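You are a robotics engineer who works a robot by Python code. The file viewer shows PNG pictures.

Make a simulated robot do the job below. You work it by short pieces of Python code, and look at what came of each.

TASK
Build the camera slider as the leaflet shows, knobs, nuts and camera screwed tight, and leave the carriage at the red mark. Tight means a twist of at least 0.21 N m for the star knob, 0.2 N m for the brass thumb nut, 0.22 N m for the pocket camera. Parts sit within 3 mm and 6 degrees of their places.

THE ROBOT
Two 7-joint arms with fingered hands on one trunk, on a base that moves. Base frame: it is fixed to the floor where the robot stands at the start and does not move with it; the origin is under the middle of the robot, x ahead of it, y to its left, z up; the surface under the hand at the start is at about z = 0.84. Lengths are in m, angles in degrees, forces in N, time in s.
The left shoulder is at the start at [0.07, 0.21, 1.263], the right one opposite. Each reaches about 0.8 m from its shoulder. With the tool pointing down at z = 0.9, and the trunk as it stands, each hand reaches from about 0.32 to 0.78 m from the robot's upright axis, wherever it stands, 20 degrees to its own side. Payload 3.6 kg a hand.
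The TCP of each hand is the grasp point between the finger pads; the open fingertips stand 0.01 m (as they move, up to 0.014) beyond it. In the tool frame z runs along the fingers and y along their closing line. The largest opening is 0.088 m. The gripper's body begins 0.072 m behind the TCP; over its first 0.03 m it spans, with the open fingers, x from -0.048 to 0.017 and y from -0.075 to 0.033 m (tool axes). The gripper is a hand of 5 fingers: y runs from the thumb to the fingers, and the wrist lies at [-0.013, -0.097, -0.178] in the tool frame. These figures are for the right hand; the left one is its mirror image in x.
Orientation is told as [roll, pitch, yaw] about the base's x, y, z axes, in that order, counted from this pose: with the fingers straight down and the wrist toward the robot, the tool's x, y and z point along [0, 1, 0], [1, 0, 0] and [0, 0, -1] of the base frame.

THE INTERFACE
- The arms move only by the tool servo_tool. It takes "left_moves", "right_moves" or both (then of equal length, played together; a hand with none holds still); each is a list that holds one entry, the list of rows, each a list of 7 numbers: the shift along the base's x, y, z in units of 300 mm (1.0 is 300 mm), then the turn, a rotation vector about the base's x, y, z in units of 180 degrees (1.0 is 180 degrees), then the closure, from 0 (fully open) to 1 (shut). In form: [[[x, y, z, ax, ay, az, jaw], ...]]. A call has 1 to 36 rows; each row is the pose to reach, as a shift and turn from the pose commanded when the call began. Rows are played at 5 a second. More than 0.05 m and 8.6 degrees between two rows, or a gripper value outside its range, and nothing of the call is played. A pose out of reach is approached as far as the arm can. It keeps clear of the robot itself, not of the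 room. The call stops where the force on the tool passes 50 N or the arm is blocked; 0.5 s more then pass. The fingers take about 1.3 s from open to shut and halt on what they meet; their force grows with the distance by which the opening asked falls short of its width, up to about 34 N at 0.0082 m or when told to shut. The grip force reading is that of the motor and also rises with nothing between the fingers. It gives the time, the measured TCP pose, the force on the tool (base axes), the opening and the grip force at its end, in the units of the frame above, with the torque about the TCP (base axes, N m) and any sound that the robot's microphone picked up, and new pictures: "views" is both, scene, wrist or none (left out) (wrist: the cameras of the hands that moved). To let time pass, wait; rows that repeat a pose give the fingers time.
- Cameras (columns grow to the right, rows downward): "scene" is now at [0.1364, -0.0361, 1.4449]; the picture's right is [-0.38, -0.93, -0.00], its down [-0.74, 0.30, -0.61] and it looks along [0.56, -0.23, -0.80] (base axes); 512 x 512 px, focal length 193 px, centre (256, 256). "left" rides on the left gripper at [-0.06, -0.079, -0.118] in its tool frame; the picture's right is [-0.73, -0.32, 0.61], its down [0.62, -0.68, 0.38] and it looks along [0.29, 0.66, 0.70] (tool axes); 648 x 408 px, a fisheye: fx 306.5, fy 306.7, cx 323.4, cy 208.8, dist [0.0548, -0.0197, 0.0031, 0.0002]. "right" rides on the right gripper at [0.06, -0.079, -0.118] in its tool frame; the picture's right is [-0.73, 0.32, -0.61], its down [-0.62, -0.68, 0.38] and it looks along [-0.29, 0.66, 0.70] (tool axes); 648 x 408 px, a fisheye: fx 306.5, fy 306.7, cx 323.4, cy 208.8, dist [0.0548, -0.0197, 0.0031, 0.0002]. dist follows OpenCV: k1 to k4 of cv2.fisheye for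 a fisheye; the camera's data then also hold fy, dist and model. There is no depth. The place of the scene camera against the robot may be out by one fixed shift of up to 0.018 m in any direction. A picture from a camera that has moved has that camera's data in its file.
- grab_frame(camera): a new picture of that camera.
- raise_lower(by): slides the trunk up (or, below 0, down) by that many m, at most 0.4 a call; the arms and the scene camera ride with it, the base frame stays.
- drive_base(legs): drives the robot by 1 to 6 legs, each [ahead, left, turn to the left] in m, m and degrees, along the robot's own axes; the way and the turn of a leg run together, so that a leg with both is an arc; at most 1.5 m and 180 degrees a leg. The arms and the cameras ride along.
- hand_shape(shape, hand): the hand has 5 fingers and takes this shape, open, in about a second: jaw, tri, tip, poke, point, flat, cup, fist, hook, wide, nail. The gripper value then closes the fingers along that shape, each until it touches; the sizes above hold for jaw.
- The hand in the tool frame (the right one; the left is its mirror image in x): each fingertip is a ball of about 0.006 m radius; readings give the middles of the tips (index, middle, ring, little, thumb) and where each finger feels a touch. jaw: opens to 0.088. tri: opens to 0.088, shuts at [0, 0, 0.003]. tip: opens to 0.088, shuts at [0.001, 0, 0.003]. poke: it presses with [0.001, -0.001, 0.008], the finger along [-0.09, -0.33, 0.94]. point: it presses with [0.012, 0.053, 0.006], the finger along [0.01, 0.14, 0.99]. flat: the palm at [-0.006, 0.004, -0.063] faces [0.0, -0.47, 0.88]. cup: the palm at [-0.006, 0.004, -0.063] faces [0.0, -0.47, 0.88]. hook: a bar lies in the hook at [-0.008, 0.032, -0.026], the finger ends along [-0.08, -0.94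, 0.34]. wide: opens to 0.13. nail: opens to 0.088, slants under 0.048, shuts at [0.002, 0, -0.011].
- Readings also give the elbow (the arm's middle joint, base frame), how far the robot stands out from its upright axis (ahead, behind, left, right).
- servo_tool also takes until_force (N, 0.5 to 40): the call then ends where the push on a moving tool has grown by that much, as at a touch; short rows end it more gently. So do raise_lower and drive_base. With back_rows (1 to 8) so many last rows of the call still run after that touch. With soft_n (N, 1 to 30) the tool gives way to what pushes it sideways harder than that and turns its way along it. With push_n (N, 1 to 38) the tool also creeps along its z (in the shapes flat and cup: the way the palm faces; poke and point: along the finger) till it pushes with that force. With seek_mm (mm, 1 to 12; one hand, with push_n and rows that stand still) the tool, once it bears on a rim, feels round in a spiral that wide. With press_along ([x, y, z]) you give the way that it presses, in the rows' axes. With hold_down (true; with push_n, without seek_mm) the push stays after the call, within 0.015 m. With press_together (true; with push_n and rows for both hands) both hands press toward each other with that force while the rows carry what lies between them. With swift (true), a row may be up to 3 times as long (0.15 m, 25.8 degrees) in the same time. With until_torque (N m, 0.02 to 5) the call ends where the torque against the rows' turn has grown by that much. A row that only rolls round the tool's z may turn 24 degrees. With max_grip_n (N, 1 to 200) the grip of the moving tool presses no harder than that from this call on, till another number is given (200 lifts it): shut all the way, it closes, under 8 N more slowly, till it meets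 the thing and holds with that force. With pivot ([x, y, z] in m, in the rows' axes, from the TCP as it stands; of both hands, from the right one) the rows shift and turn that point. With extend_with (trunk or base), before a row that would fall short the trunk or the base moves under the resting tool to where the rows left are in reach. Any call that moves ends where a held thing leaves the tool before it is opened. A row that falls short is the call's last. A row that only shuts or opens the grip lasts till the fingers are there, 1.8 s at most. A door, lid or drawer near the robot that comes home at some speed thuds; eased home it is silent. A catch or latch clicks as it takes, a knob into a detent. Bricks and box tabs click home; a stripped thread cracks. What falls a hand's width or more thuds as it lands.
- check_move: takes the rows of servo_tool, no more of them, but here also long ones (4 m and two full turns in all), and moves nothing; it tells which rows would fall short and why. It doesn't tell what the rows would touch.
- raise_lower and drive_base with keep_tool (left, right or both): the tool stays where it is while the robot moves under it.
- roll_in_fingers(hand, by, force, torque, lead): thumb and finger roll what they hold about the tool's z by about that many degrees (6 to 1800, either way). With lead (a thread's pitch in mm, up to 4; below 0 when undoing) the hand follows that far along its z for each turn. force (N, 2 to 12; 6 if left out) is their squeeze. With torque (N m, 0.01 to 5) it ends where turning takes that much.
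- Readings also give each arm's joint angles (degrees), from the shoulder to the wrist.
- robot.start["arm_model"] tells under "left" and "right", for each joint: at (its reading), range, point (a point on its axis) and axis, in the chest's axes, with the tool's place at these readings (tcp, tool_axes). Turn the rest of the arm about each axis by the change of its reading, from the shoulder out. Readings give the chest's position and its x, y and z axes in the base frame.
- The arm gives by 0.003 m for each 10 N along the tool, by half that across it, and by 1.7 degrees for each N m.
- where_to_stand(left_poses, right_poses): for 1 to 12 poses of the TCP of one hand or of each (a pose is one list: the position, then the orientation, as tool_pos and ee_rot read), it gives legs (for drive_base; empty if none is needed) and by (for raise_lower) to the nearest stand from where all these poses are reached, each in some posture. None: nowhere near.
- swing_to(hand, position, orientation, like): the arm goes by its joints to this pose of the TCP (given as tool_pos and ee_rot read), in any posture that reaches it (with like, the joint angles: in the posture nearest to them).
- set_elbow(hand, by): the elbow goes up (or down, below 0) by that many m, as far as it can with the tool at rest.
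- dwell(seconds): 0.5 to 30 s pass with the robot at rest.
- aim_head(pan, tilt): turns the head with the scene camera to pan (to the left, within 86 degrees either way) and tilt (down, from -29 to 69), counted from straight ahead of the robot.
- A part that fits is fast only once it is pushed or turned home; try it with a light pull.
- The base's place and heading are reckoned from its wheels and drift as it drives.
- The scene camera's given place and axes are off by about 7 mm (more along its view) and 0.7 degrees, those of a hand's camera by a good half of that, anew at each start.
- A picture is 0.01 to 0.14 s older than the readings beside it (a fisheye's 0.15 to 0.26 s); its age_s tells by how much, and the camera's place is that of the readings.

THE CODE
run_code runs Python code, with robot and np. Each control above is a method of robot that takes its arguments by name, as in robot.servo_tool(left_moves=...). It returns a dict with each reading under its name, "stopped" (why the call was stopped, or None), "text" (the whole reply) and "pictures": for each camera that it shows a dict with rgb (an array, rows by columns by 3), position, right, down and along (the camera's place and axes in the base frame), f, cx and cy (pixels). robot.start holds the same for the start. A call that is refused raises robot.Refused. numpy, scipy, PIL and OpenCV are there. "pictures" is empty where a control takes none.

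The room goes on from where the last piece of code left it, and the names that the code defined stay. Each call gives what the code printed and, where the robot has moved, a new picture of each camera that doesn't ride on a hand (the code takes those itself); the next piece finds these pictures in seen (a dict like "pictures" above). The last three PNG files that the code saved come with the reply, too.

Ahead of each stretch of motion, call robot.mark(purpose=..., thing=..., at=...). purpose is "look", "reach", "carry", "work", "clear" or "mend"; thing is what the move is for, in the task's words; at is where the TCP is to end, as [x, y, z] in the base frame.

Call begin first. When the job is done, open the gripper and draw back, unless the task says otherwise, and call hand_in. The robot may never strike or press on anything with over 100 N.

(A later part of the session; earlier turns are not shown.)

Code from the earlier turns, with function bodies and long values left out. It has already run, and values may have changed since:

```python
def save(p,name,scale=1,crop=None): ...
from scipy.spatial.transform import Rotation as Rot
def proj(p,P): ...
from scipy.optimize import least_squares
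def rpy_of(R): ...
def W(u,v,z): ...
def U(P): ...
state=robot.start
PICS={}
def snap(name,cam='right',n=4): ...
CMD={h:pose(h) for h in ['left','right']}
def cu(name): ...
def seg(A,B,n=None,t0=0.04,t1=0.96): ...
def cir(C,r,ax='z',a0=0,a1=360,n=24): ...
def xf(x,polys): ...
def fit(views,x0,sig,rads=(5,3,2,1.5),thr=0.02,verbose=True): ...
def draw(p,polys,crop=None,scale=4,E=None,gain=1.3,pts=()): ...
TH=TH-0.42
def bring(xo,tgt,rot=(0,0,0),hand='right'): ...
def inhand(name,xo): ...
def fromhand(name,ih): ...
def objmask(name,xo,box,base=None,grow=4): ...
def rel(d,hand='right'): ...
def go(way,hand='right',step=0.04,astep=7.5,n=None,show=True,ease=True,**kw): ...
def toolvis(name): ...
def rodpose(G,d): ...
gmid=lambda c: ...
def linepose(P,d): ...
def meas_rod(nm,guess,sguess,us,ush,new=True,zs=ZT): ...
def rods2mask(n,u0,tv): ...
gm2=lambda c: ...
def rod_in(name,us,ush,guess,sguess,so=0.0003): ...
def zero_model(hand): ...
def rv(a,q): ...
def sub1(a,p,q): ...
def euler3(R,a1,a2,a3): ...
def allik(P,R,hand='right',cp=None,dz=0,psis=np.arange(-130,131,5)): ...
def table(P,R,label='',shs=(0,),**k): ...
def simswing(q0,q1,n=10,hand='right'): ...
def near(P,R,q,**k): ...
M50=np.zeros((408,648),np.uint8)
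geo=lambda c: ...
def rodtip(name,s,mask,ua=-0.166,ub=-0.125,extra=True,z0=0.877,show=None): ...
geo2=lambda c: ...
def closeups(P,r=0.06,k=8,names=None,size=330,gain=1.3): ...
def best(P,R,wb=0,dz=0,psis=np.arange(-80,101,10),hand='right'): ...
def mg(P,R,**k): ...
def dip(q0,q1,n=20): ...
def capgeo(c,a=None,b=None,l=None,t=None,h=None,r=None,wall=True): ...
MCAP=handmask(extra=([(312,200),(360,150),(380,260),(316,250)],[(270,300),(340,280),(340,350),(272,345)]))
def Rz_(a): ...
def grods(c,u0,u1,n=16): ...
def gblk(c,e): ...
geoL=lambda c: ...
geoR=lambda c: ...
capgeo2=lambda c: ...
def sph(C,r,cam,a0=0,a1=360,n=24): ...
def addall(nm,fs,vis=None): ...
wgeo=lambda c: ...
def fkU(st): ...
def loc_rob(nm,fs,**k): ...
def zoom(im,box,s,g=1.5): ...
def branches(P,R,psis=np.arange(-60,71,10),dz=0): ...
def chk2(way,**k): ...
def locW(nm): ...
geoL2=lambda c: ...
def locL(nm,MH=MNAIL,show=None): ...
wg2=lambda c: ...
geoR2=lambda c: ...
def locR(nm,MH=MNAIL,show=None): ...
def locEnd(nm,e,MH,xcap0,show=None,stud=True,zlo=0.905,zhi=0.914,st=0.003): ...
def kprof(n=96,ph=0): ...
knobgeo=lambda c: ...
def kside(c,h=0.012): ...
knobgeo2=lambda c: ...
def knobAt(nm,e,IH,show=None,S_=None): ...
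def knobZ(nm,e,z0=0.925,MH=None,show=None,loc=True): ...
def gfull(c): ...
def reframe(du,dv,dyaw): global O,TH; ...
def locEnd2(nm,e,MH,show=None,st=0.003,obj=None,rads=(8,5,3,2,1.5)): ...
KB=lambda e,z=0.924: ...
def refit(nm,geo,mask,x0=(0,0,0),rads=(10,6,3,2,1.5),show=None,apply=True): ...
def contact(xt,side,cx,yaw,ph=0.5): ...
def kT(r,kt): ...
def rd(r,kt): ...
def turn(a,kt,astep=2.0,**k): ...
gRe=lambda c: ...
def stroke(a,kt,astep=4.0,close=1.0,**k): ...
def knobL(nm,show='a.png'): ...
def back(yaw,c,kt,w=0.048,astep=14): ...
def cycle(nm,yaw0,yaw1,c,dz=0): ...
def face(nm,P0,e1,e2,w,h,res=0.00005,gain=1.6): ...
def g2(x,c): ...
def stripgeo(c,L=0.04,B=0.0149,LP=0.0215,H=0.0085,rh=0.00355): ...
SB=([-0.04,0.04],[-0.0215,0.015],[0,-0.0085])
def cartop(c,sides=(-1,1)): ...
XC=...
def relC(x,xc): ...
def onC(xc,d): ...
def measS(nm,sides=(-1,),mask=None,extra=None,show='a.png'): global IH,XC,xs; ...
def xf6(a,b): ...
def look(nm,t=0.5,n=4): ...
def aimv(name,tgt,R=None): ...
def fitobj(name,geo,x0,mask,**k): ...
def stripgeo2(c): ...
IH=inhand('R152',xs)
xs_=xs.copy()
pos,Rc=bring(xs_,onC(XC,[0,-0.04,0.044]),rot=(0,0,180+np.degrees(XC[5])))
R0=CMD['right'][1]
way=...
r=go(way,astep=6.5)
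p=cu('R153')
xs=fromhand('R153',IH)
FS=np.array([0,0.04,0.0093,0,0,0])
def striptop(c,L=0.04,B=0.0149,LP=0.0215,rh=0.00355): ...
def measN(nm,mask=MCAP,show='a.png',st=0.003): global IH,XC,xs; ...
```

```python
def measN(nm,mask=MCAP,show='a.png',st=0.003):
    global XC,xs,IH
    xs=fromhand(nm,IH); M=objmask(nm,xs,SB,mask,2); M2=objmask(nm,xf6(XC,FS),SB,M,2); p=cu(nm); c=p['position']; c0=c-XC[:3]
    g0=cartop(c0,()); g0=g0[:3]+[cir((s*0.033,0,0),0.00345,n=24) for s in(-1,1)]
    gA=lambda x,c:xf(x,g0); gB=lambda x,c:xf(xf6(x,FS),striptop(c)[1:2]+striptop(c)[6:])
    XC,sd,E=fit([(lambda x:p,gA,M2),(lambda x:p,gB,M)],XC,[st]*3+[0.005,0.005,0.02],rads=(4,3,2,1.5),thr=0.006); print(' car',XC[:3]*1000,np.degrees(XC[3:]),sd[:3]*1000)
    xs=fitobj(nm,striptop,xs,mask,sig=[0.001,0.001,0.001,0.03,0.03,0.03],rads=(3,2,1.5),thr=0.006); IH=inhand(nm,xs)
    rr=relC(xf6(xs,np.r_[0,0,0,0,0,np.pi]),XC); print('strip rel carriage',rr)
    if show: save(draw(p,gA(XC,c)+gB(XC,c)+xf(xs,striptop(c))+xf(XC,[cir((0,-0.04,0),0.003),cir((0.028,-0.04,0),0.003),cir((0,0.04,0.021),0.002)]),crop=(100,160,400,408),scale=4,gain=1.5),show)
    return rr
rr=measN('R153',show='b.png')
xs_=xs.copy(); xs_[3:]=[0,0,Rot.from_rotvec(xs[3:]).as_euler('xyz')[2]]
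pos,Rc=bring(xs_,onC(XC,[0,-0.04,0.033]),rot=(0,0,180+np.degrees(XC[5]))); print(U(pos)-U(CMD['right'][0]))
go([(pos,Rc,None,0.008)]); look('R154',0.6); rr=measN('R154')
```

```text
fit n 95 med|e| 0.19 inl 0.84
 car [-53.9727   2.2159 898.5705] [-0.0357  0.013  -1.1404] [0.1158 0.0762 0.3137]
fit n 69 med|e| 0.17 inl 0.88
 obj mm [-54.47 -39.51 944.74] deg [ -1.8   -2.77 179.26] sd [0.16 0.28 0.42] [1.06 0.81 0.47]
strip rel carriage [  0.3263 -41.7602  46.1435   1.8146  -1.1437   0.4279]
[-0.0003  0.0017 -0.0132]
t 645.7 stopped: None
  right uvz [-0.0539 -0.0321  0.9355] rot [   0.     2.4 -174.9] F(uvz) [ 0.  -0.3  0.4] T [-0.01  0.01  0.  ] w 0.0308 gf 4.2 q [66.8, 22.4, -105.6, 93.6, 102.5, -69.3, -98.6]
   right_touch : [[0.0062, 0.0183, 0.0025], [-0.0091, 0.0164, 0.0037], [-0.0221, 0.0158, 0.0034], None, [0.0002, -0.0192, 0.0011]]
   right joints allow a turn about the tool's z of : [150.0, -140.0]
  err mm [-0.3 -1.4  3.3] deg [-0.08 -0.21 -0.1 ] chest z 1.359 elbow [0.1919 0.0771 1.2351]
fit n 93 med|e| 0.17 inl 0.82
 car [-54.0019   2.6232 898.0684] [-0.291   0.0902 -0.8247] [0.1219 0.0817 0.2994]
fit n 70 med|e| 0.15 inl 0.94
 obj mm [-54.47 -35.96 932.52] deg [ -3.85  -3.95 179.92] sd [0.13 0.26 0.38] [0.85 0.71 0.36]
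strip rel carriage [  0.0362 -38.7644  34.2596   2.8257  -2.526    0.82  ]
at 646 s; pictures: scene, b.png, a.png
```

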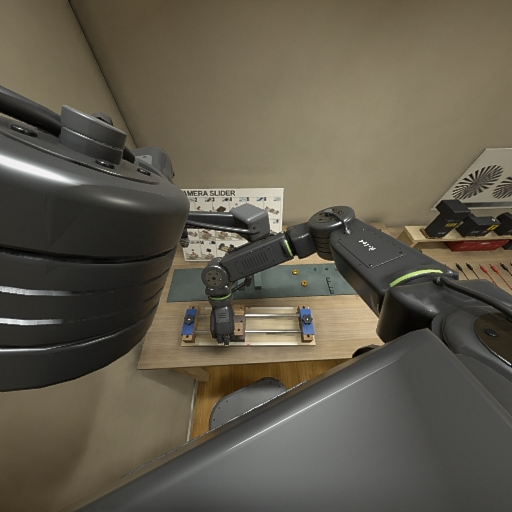

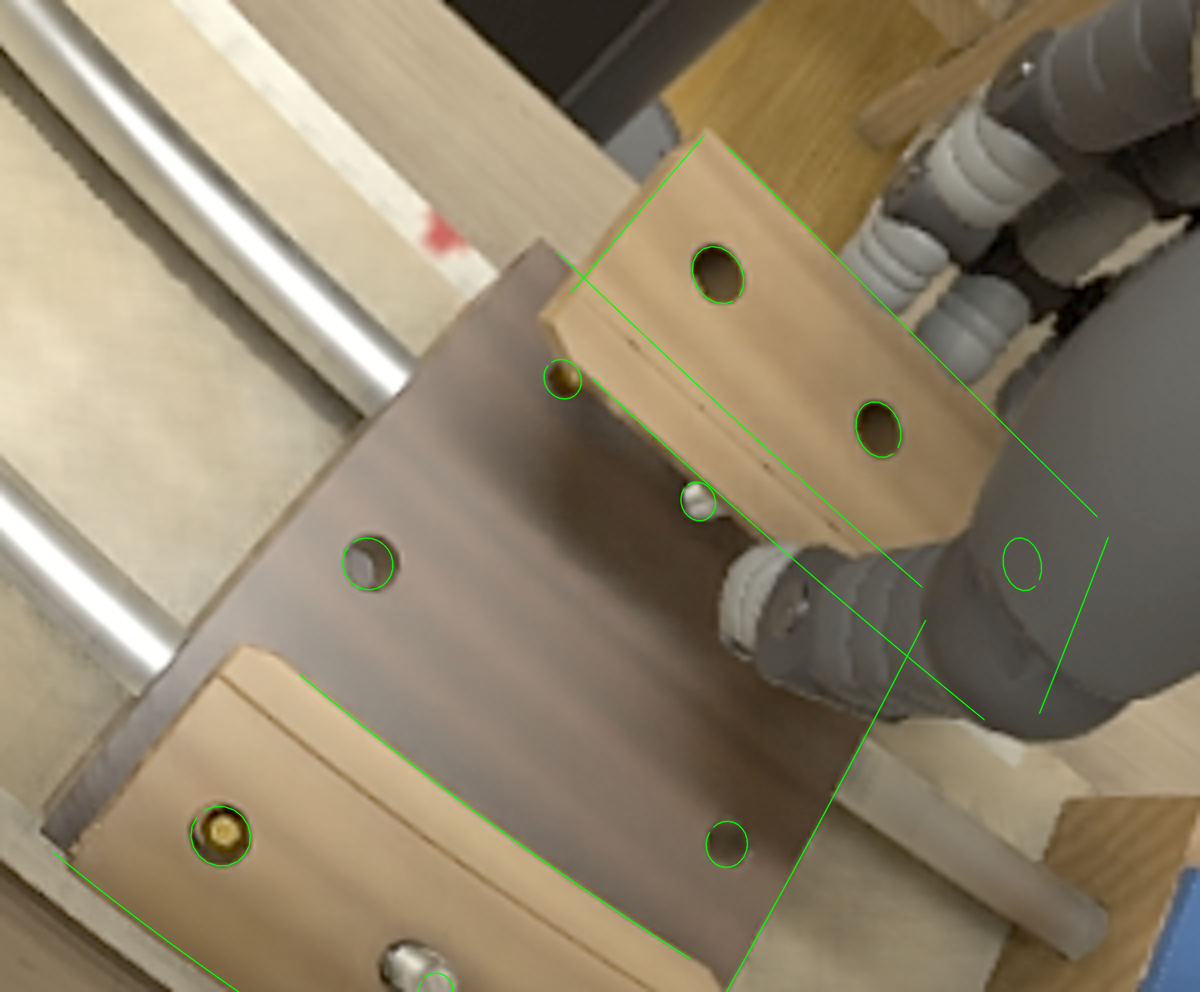

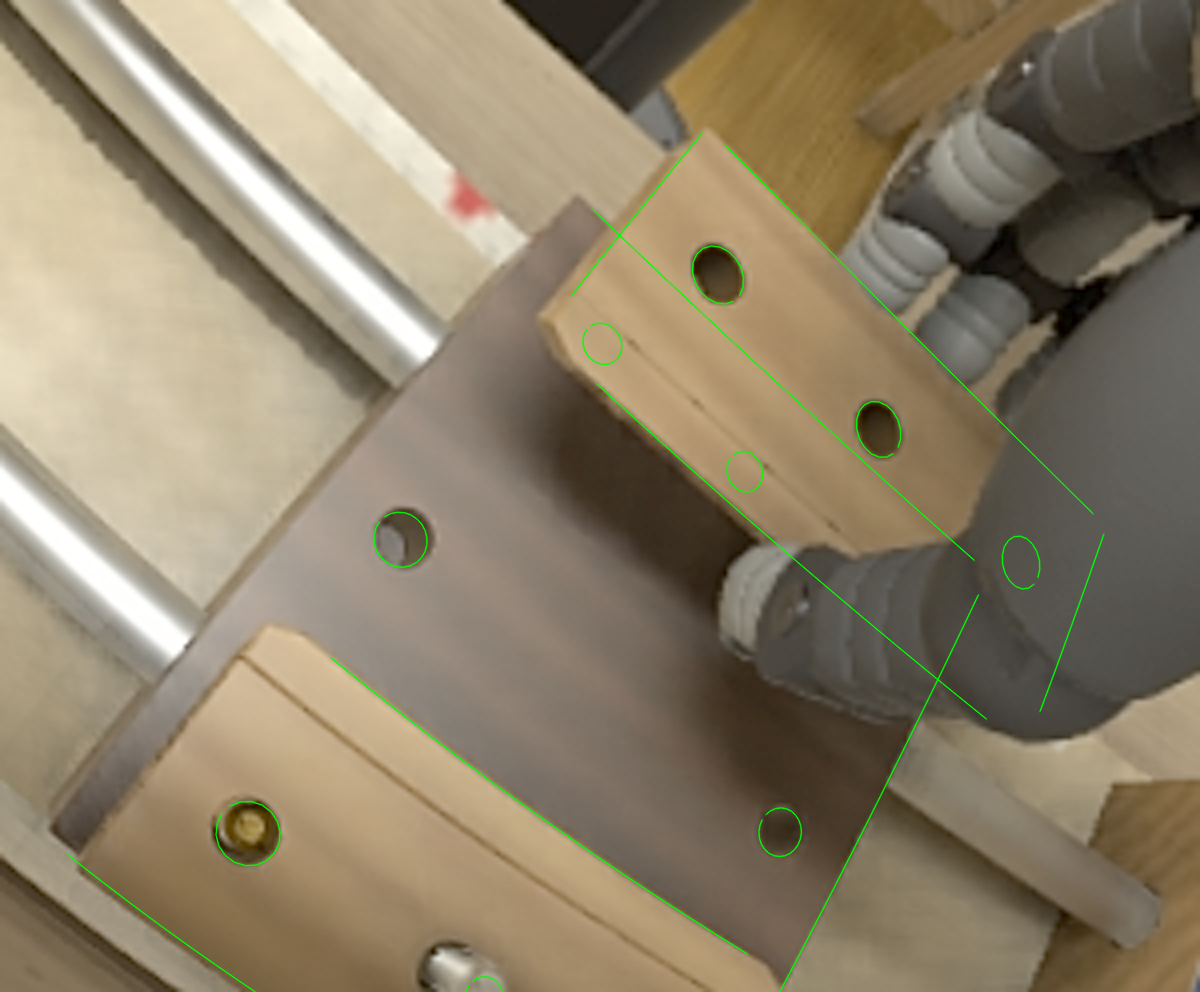

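```python
def sg(c): G=striptop(c); return G[:2]+G[4:]
a=fitobj('R150',sg,np.r_[0.1283,0.157,0.8554,0,0,np.radians(14.35)],M50,sig=[0.003,0.003,0.003,0.001,0.001,0.05],rads=(3,2,1.5),thr=0.006)
b=fitobj('R151',sg,np.r_[0.1283,0.157,0.8554,0,0,np.radians(12.5)],MCAP,sig=[0.003,0.003,0.003,0.001,0.001,0.05],rads=(4,3,2,1.5),thr=0.006)
t,R=toolvis('R151'); print('in tool',R.T@(b[:3]-t)*1000); IH0=inhand('R151',b)
for nm in('R152','R153','R154'):
    x0=fromhand(nm,IH0); x1=fitobj(nm,sg,x0,MCAP,sig=[0.001,0.001,0.001,0.015,0.015,0.02],rads=(4,3,2,1.5),thr=0.006)
    t,R=toolvis(nm); print('   in tool',R.T@(x1[:3]-t)*1000,np.degrees((Rot.from_rotvec(x0[3:]).inv()*Rot.from_rotvec(x1[3:])).as_rotvec()))
xs=x1; print(relC(xf6(xs,np.r_[0,0,0,0,0,np.pi]),XC))
save(draw(cu('R154'),xf(xs,striptop(0)),crop=(220,180,380,320),scale=7,gain=1.5),'a.png')
```

```text
fit n 51 med|e| 0.12 inl 0.96
 obj mm [128.17 156.86 855.71] deg [ 0.    0.   14.36] sd [0.09 0.29 0.37] [0.06 0.06 0.25]
fit n 55 med|e| 0.12 inl 0.98
 obj mm [128.07 156.8  855.05] deg [ 0.    0.   13.61] sd [0.09 0.26 0.36] [0.06 0.06 0.23]
in tool [-1.6794 -0.2174  1.9132]
fit n 56 med|e| 0.14 inl 0.98
 obj mm [125.87 155.04 857.75] deg [-1.05 -0.14 98.1 ] sd [0.32 0.13 0.46] [0.73 0.47 0.45]
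   in tool [-2.0111  0.7992  2.7137] [-0.4747  0.6914 -0.5042]
fit n 55 med|e| 0.15 inl 0.96
 obj mm [-54.54 -39.47 944.76] deg [   0.      1.49 -181.54] sd [0.16 0.28 0.43] [0.75 0.63 0.38]
   in tool [-2.4861  1.2595  3.1789] [-0.9335  0.2645 -1.6584]
fit n 55 med|e| 0.14 inl 0.98
 obj mm [-54.89 -36.38 931.78] deg [  0.09  -1.21 178.13] sd [0.16 0.29 0.43] [0.75 0.63 0.39]
   in tool [-2.485   1.2504  3.1685] [-0.9391  0.2766 -1.6527]
[ -0.3734 -39.1841  33.5098   1.072   -0.0225  -1.0356]
at 646 s; pictures: a.png
```

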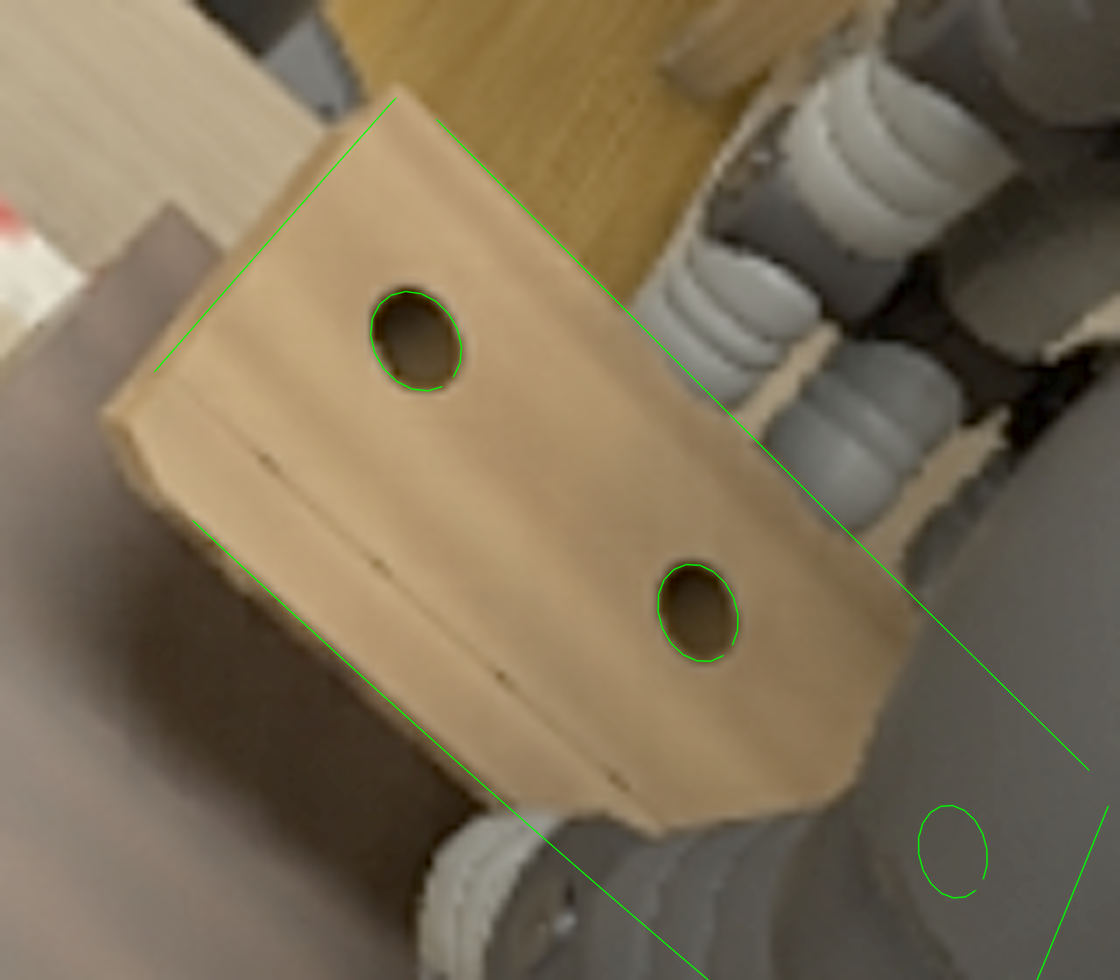

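```python
IH=inhand('R154',xs)
Rc=Rz_(0.8)@CMD['right'][1]; pos=rel([0.0004,-0.0008,-0.001])
r=go([(pos,Rc,None),(pos+[0,0,-0.016],Rc,None,0.0018)],until_force=1.6)
def measN(nm,mask=MCAP,show='a.png',st=0.003):
    global XC,xs
    xs=fromhand(nm,IH); M=objmask(nm,xs,SB,mask,2); M2=objmask(nm,xf6(XC,FS),SB,M,2); p=cu(nm); c=p['position']; c0=c-XC[:3]
    g0=cartop(c0,()); g0=g0[:3]+[cir((s*0.033,0,0),0.00345,n=24) for s in(-1,1)]
    gA=lambda x,c:xf(x,g0); gB=lambda x,c:xf(xf6(x,FS),striptop(c)[1:2]+striptop(c)[6:])
    XC,sd,E=fit([(lambda x:p,gA,M2),(lambda x:p,gB,M)],XC,[st]*3+[0.005,0.005,0.02],rads=(6,4,3,2,1.5),thr=0.006); print(' car',XC[:3]*1000,np.degrees(XC[3:]),sd[:3]*1000)
    xs=fitobj(nm,sg,xs,mask,sig=[0.001,0.001,0.001,0.02,0.02,0.02],rads=(4,3,2,1.5),thr=0.006)
    rr=relC(xf6(xs,np.r_[0,0,0,0,0,np.pi]),XC); print('strip rel carriage',rr)
    if show: save(draw(p,gA(XC,c)+gB(XC,c)+xf(xs,striptop(c))+xf(XC,[cir((0,-0.04,0.021),0.002)]),crop=(100,160,400,408),scale=4,gain=1.5),show)
    return rr
look('R155'); rr=measN('R155')
```

```text
t 648.3 stopped: stopped in row 8 (right hand): the force on the tool changed by as much as was asked; the commanded pose now lies on the row's line, as far along as the tool got
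  right uvz [-0.0527 -0.0322  0.9261] rot [  -0.1    2.5 -173.9] F(uvz) [-0.1 -0.6  0.2] T [-0.01  0.01  0.  ] w 0.0254 gf 4.6 q [65.8, 21.8, -106.0, 92.5, 101.6, -69.2, -99.7]
   right_touch : [[0.0049, 0.0128, -0.0015], None, None, None, [-0.0003, -0.0174, -0.0149]]
   right joints allow a turn about the tool's z of : [150.0, -140.0]
   stopped in row 8 (right hand) : the force on the tool changed by as much as was asked; the commanded pose now lies on the row's line, as far along as the tool got
  (CMD reset to measured)
  err mm [ 0.5 -0.6 10.9] deg [ 0.01 -0.1   0.11] chest z 1.359 elbow [0.1902 0.0743 1.2303]
fit n 93 med|e| 0.18 inl 0.82
 car [-53.4988   3.2706 898.3685] [-0.3899  0.1255 -0.8549] [0.1127 0.0745 0.2611]
fit n 29 med|e| 0.77 inl 0.48
 obj mm [-53.82 -38.   922.04] deg [  0.25  -3.25 178.66] sd [0.29 0.44 0.66] [1.02 0.89 0.59]
strip rel carriage [  0.2445 -41.4357  23.3926   2.4734   0.0539  -0.4526]
at 649 s; pictures: scene, a.png
```

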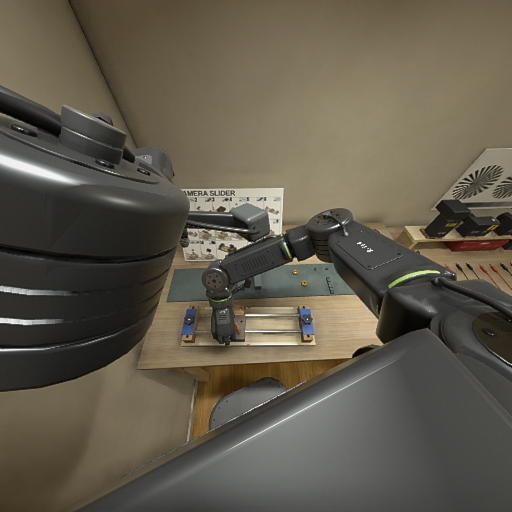

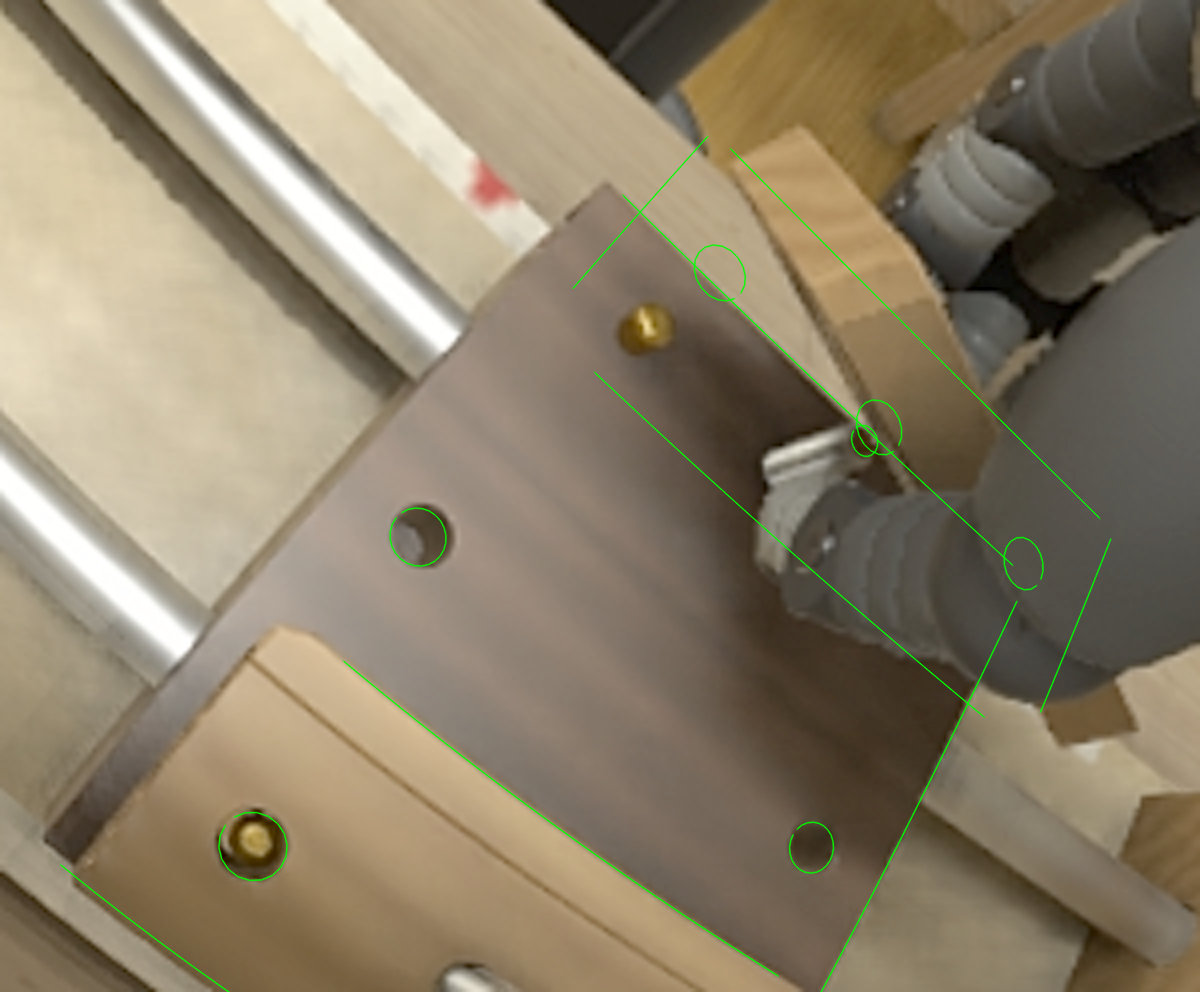

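```python
print(state['right_grip_width'],state['right_finger_force'],state['right_fingertips'],state.get('right_touch'),state['right_ft_force'])
snap('R156',n=2); s=snap('S_c','scene'); l=snap('L_c','left')
save(zoom(PICS['R156']['rgb'],(200,150,440,380),4.5,1.7),'a.png')
save(zoom(s['rgb'],(180,280,280,370),9,1.3),'b.png'); save(zoom(l['rgb'],(0,0,648,408),1.7,1.2),'c.png')
```

```text
0.0208 3.6 [[0.0053, 0.0142, 0.0026], [-0.0086, 0.0151, 0.0033], [-0.0225, 0.0161, -0.0002], [-0.034, 0.013, -0.0099], [0.0001, -0.0126, 0.0023]] None [-0.1, -0.8, 0.0]
at 649 s; pictures: a.png, b.png, c.png
```

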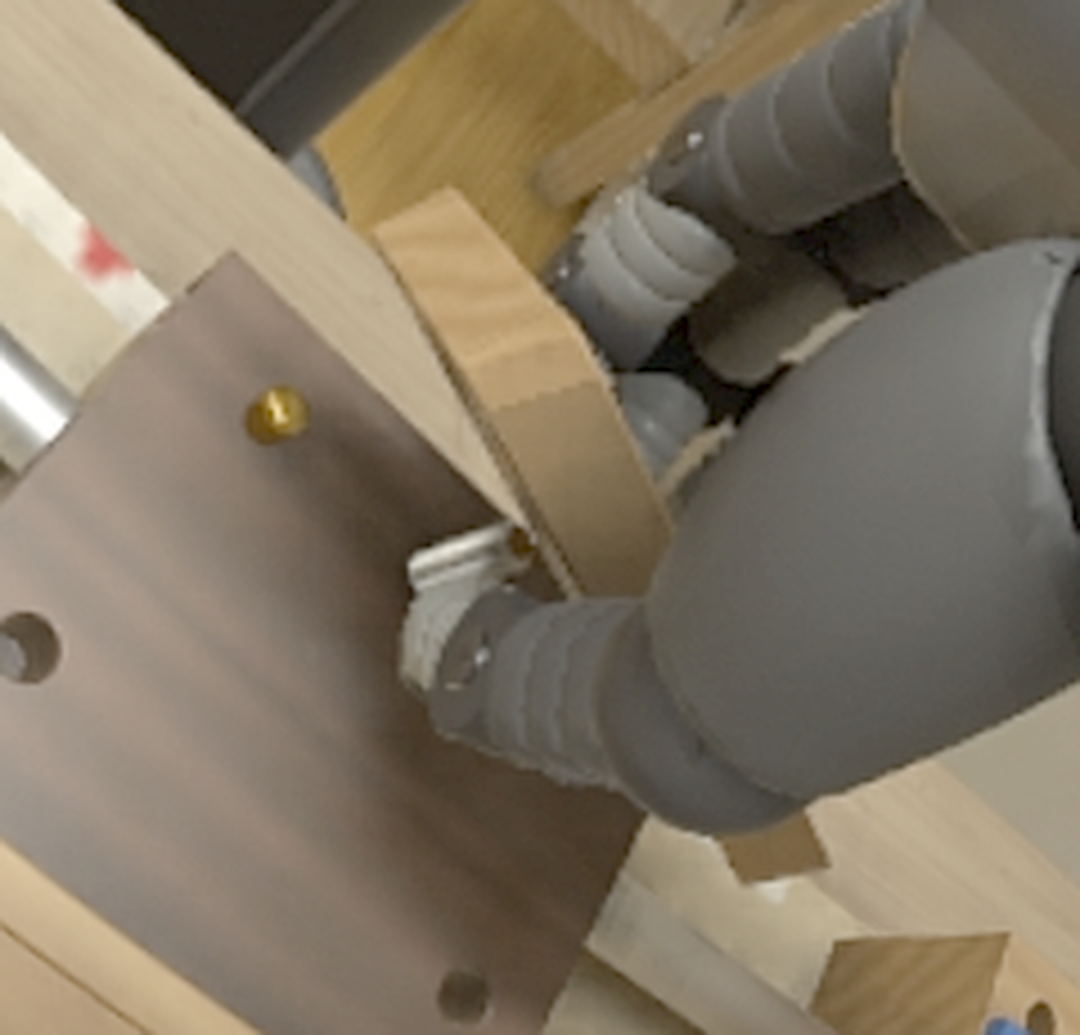

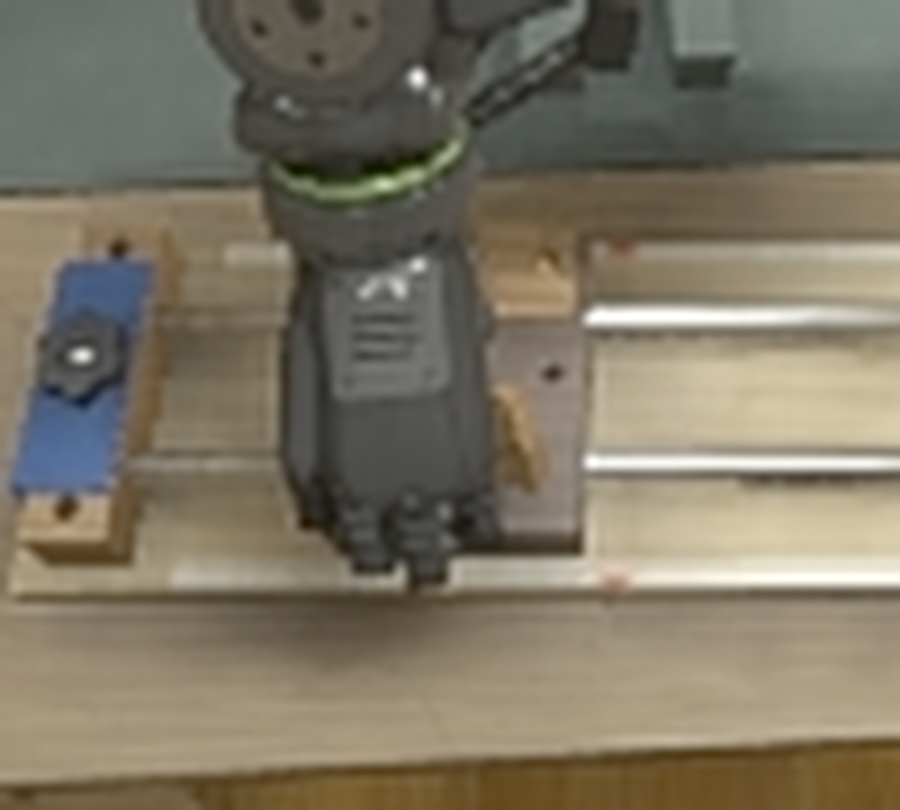

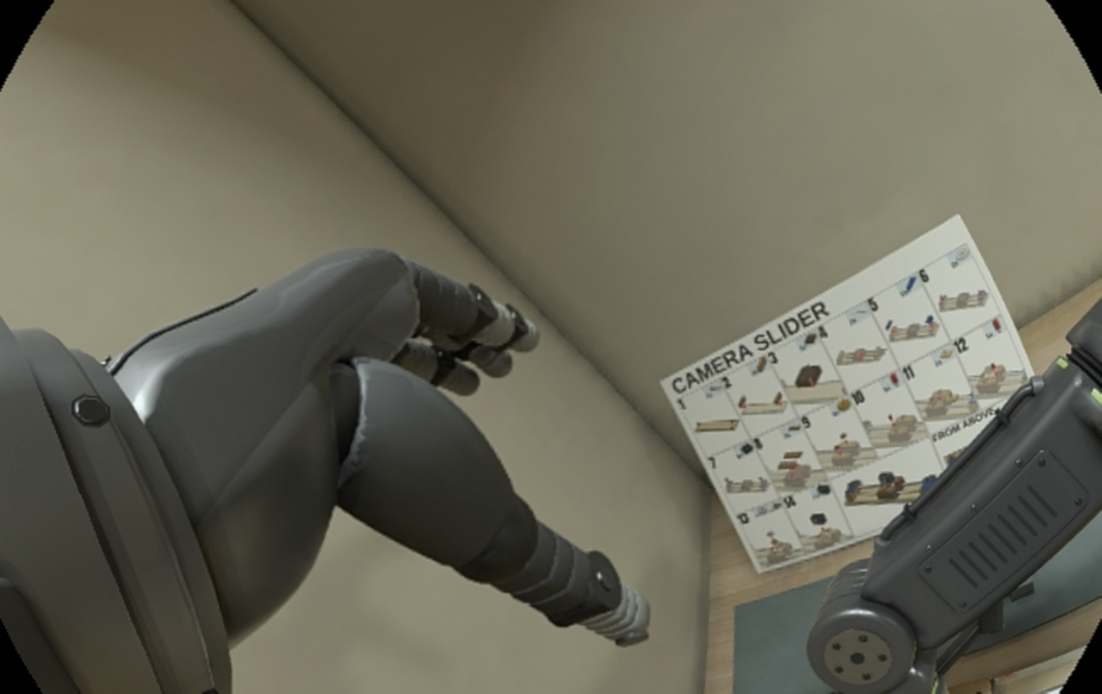

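```python
p=cu('R156'); z2=lambda x,y:(200+(x+0.5)/4.5-0.5,150+(y+0.5)/4.5-0.5)
H=0.0092
P3=np.array([(-0.04,0.0149,0),(-0.04,0.0149,-H),(-0.04,-0.015,-H),(-0.04,-0.015,0),(-0.04,-0.019,0),(0.04,-0.015,-H),(0.04,-0.019,0)])
Q=np.array([z2(450,187),z2(373,233),z2(497,408),z2(577,325),z2(612,375),z2(745,882),z2(830,866)])
x0=fromhand('R156',IH); x0=xf6(x0,np.r_[0,0.004,0.01,np.radians(-50),0,0])
s=least_squares(lambda x:(proj(p,xf(x,[P3])[0])-Q).ravel(),x0,x_scale=[0.001]*3+[0.02]*3,loss='soft_l1'); xs=s.x; print(s.fun.round(1))
t,R=toolvis('R156'); print('rel carriage',relC(xf6(xs,np.r_[0,0,0,0,0,np.pi]),XC))
def stripwire(H=0.0092):
    G=striptop(0)+[cir((x,0,-H),0.00355) for x in(-0.028,0,0.028)]+[seg((-0.04,y,-H),(0.04,y,-H),20) for y in(0.0149,-0.015)]
    for x in(-0.04,0.04): G+=[seg((x,0.0149,0),(x,0.0149,-H),4),seg((x,0.0149,-H),(x,-0.015,-H),8),seg((x,-0.015,-H),(x,-0.019,0),4)]
    return G
save(draw(p,xf(xs,stripwire()),crop=(200,150,440,380),scale=4.5,gain=1.6),'a.png')
for x_ in(-0.04,0,0.04):
    sec=np.array([(x_,0.0149,0),(x_,0.0149,-H),(x_,-0.015,-H),(x_,-0.0215,0)]); print(x_,((xf(xs,[sec])[0]-t)@R*1000).round(1).tolist())
print('stud top in tool',R.T@(xf(XC,[np.array([[0,-0.04,0.021]])])[0][0]-t)*1000)
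```

```text
[ 1.2 -0.1 -0.9  0.6 -3.1 -0.4  2.7  4.1 -0.  -1.  -0.1  0.2  0.  -0.4]
rel carriage [ -5.1391 -37.3924  40.3041  48.982  -25.4288  15.3909]
-0.04 [[32.2, 8.5, -22.4], [35.5, 2.0, -16.7], [25.9, -19.1, -35.6], [20.5, -17.2, -45.3]]
0 [[-2.9, 7.3, -3.2], [0.4, 0.8, 2.4], [-9.2, -20.4, -16.4], [-14.6, -18.5, -26.1]]
0.04 [[-38.0, 6.0, 16.0], [-34.7, -0.5, 21.6], [-44.3, -21.6, 2.8], [-49.6, -19.7, -6.9]]
stud top in tool [-2.9261  0.9059  6.5538]
at 649 s; pictures: a.png
```

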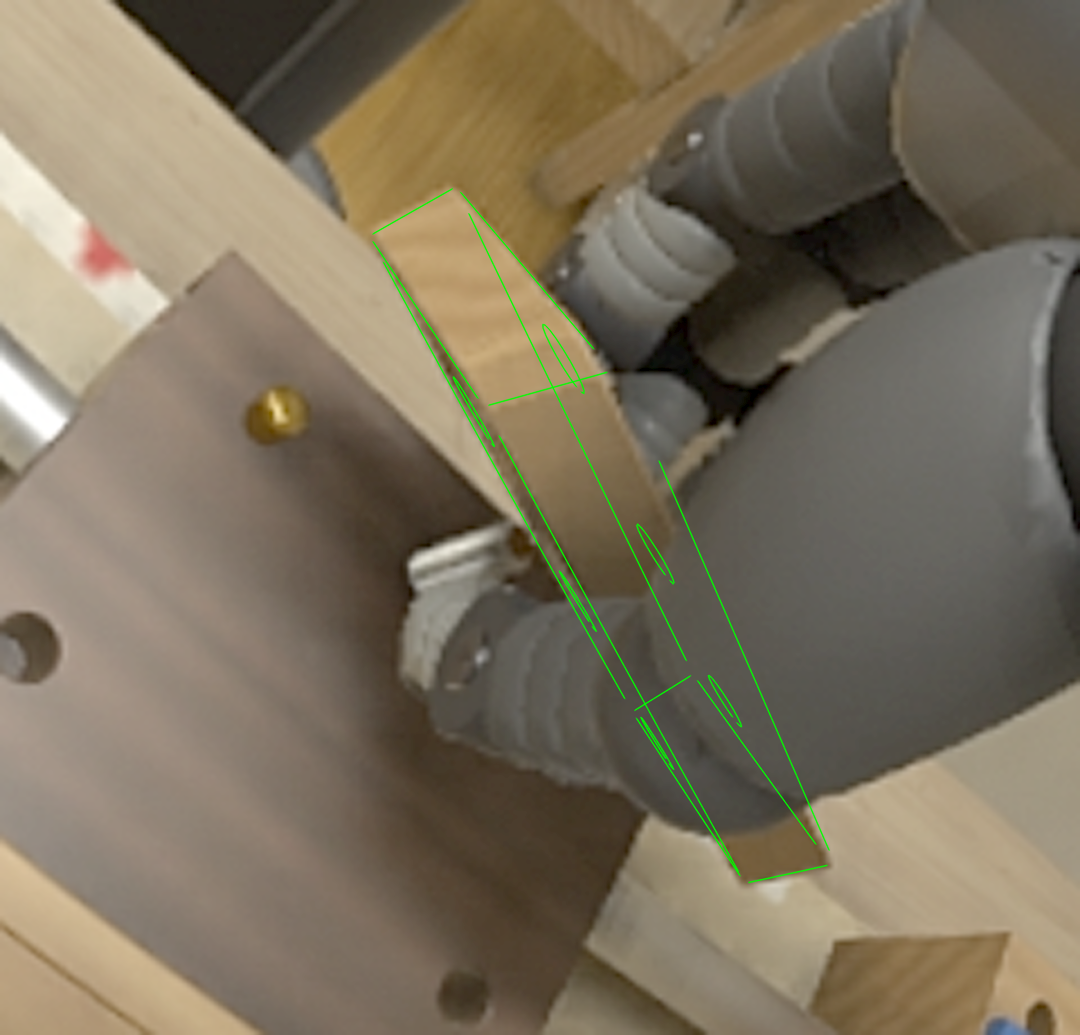

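```python
robot.mark(purpose='mend',thing='wooden strip (near)',at=[float(x) for x in CMD['right'][0]])
r=go([(None,None,1.0)],max_grip_n=5); print(r['right_fingertips'])
look('R157'); print(state['right_grip_width'],state['right_finger_force'],state['right_fingertips'],state.get('right_touch'))
save(zoom(PICS['R157']['rgb'],(200,150,440,380),4.5,1.7),'a.png')
```

```text
t 649.7 stopped: None
  right uvz [-0.0527 -0.0322  0.9262] rot [  -0.1    2.5 -173.9] F(uvz) [-0.  -0.2  0.1] T [-0.01  0.04  0.02] w 0.0019 gf 5.0 q [65.8, 21.8, -106.0, 92.5, 101.6, -69.2, -99.7]
   left_mean force : [0.0, 0.11, -0.01]
   right_mean force : [-0.38, 0.08, -0.15]
   right_touch : [[0.0052, 0.0057, 0.0001], [-0.0081, 0.0042, 0.0056], None, None, [-0.0012, -0.0057, 0.0018]]
   right joints allow a turn about the tool's z of : [150.0, -140.0]
  err mm [0.  0.  0.1] deg [0. 0. 0.] chest z 1.359 elbow [0.1936 0.072  1.2323]
[[0.0056, 0.0089, 0.0045], [-0.0092, 0.0078, 0.0039], [-0.0233, 0.0087, 0.0], [-0.0356, 0.004, -0.0097], [0.0003, -0.01, 0.0027]]
0.004 4.5 [[0.0056, 0.0089, 0.0045], [-0.0097, 0.008, 0.0036], [-0.0231, 0.0043, 0.0003], [-0.0356, 0.004, -0.0097], [0.0006, -0.0092, 0.0019]] [[0.0035, 0.0073, -0.0013], [-0.0074, 0.0041, 0.0046], [-0.0212, -0.0018, 0.0016], None, [-0.0007, -0.004, 0.001]]
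at 650 s; pictures: scene, a.png
```

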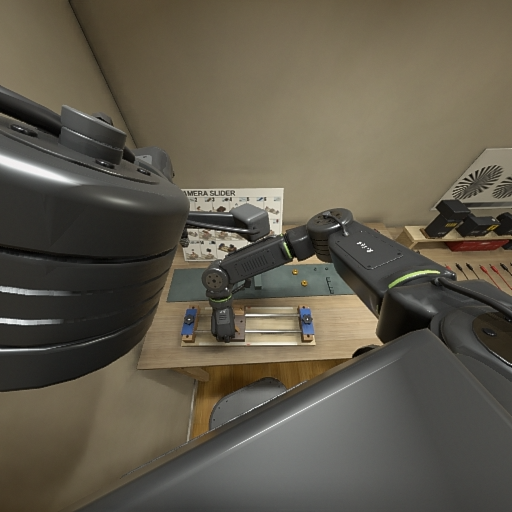

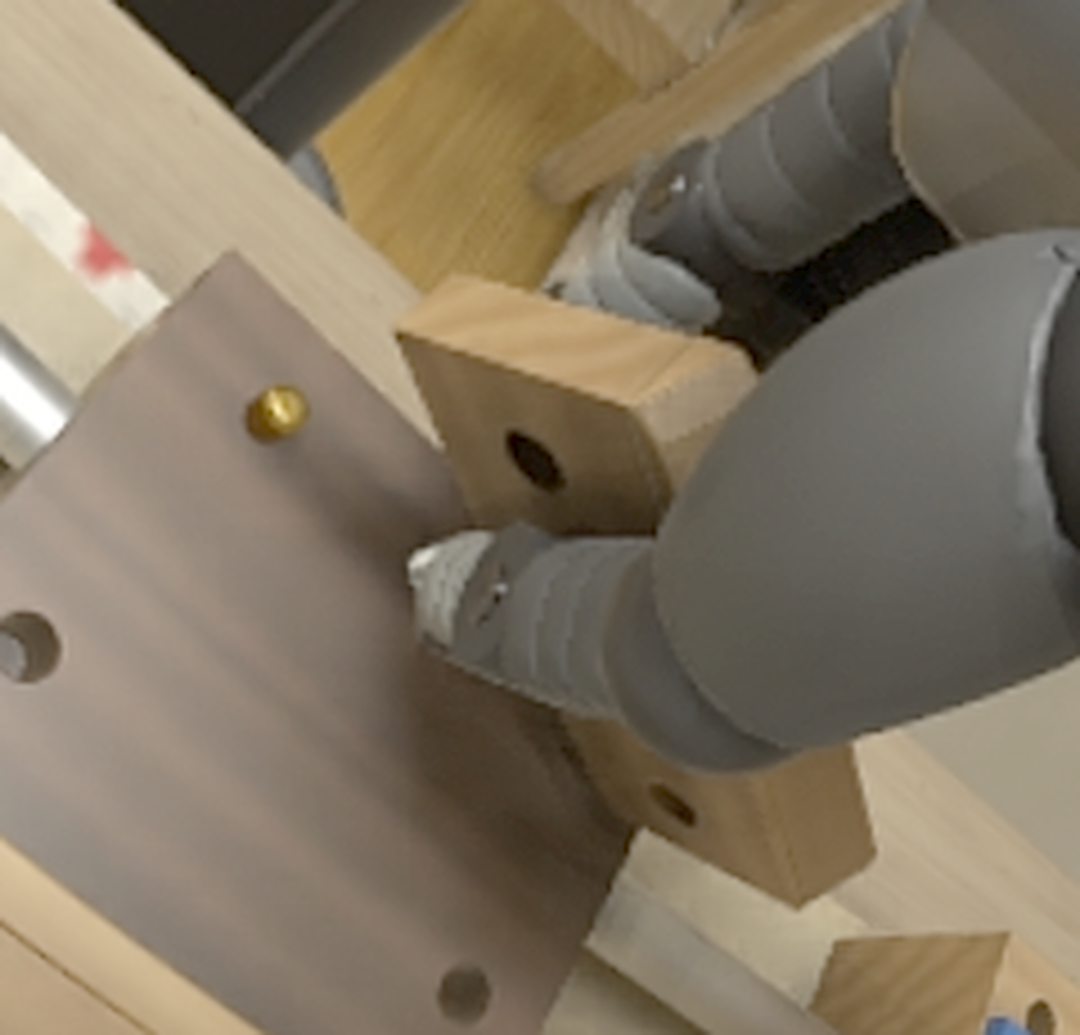

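```python
p=cu('R157')
P3=np.array([(-0.04,0.0149,0),(-0.04,0.0149,-H),(-0.04,-0.015,-H),(-0.04,-0.015,0),(-0.04,-0.019,0),(0.04,-0.015,-H),(0.04,-0.019,0),(-0.028,0,-H),(0.028,0,-H)])
Q=np.array([z2(457,275),z2(397,332),z2(633,407),z2(700,337),z2(745,348),z2(800,906),z2(876,853),z2(535,460),z2(672,805)])
s=least_squares(lambda x:(proj(p,xf(x,[P3])[0])-Q).ravel(),xs,x_scale=[0.001]*3+[0.02]*3,loss='soft_l1'); xs=s.x; print(s.fun.round(1))
t,R=toolvis('R157'); IH=inhand('R157',xs)
save(draw(p,xf(xs,stripwire()),crop=(200,150,440,380),scale=4.5,gain=1.6),'a.png')
for x_ in(-0.04,0,0.04):
    sec=np.array([(x_,0.0149,0),(x_,0.0149,-H),(x_,-0.015,-H),(x_,-0.0215,0)]); print(x_,((xf(xs,[sec])[0]-t)@R*1000).round(1).tolist(),'z',(xf(xs,[sec])[0][:,2]*1000).round(1))
Rs=Rot.from_rotvec(xs[3:]).as_matrix(); print('strip axes in tool\n',R.T@Rs)
```

```text
[-0.1 -0.1 -1.  -0.4  0.6 -0.2  0.1  0.1 -1.3 -0.1  0.1 -0.3 -1.5  1.3  1.8  1.   1.7 -0.5]
-0.04 [[25.1, 7.9, -13.5], [27.5, -0.8, -11.5], [14.3, -10.4, -36.5], [9.0, -3.8, -44.0]] z [939.5 937.8 963.3 970.5]
0 [[-9.2, 3.1, 6.4], [-6.8, -5.6, 8.5], [-20.0, -15.2, -16.5], [-25.3, -8.6, -24.0]] z [919.8 918.1 943.6 950.8]
0.04 [[-43.5, -1.7, 26.4], [-41.1, -10.3, 28.5], [-54.4, -19.9, 3.5], [-59.6, -13.4, -4.0]] z [900.1 898.4 923.9 931.1]
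strip axes in tool
 [[-0.8579  0.4428 -0.2604]
 [-0.1192  0.3214  0.9394]
 [ 0.4997  0.837  -0.2229]]
at 650 s; pictures: a.png
```

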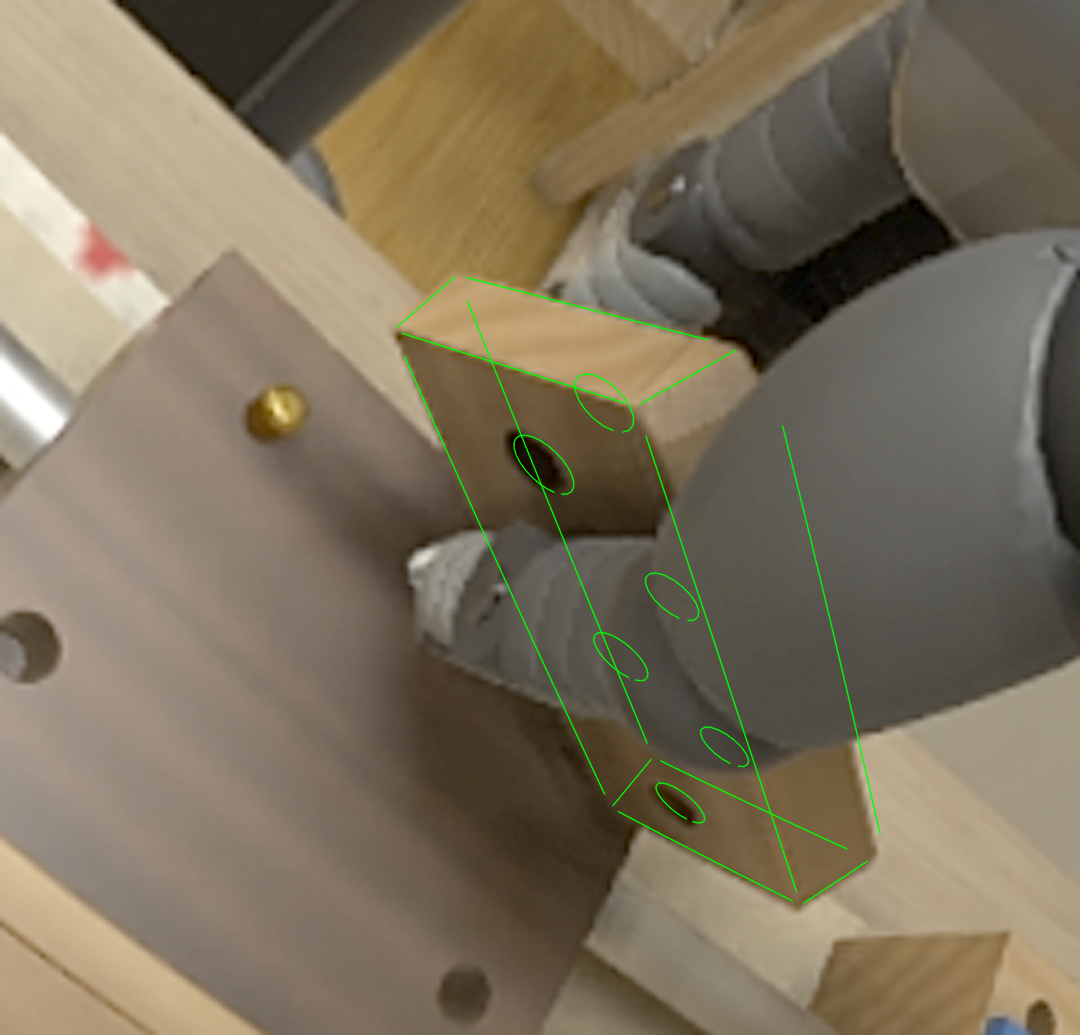

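```python
r=go([(rel([0,0,0.004]),None,None,0.002),(rel([0,0,0.034]),None,None,0.006)])
look('R158'); print(state['right_grip_width'],state['right_finger_force'],state.get('right_touch'))
save(draw(cu('R158'),xf(fromhand('R158',IH),stripwire()),crop=(200,150,440,380),scale=4.5,gain=1.6),'a.png')
```

```text
t 652.4 stopped: None
  right uvz [-0.0538 -0.0335  0.9587] rot [  -0.1    2.5 -174. ] F(uvz) [-0.2 -0.6 -0.3] T [-0.04 -0.01 -0.03] w 0.0031 gf 3.0 q [71.3, 23.0, -107.3, 97.5, 105.3, -69.0, -96.9]
   right_touch : [None, [-0.0068, 0.0045, 0.004], None, None, [-0.0022, -0.0037, 0.0017]]
   right joints allow a turn about the tool's z of : [140.0, -140.0]
  err mm [-1.1 -1.3 -1.4] deg [ 0.   0.  -0.1] chest z 1.3591 elbow [0.1956 0.0854 1.2555]
0.0024 3.4 [None, [-0.0073, 0.0055, 0.0043], None, None, [-0.0025, -0.0047, 0.0018]]
at 653 s; pictures: scene, a.png
```

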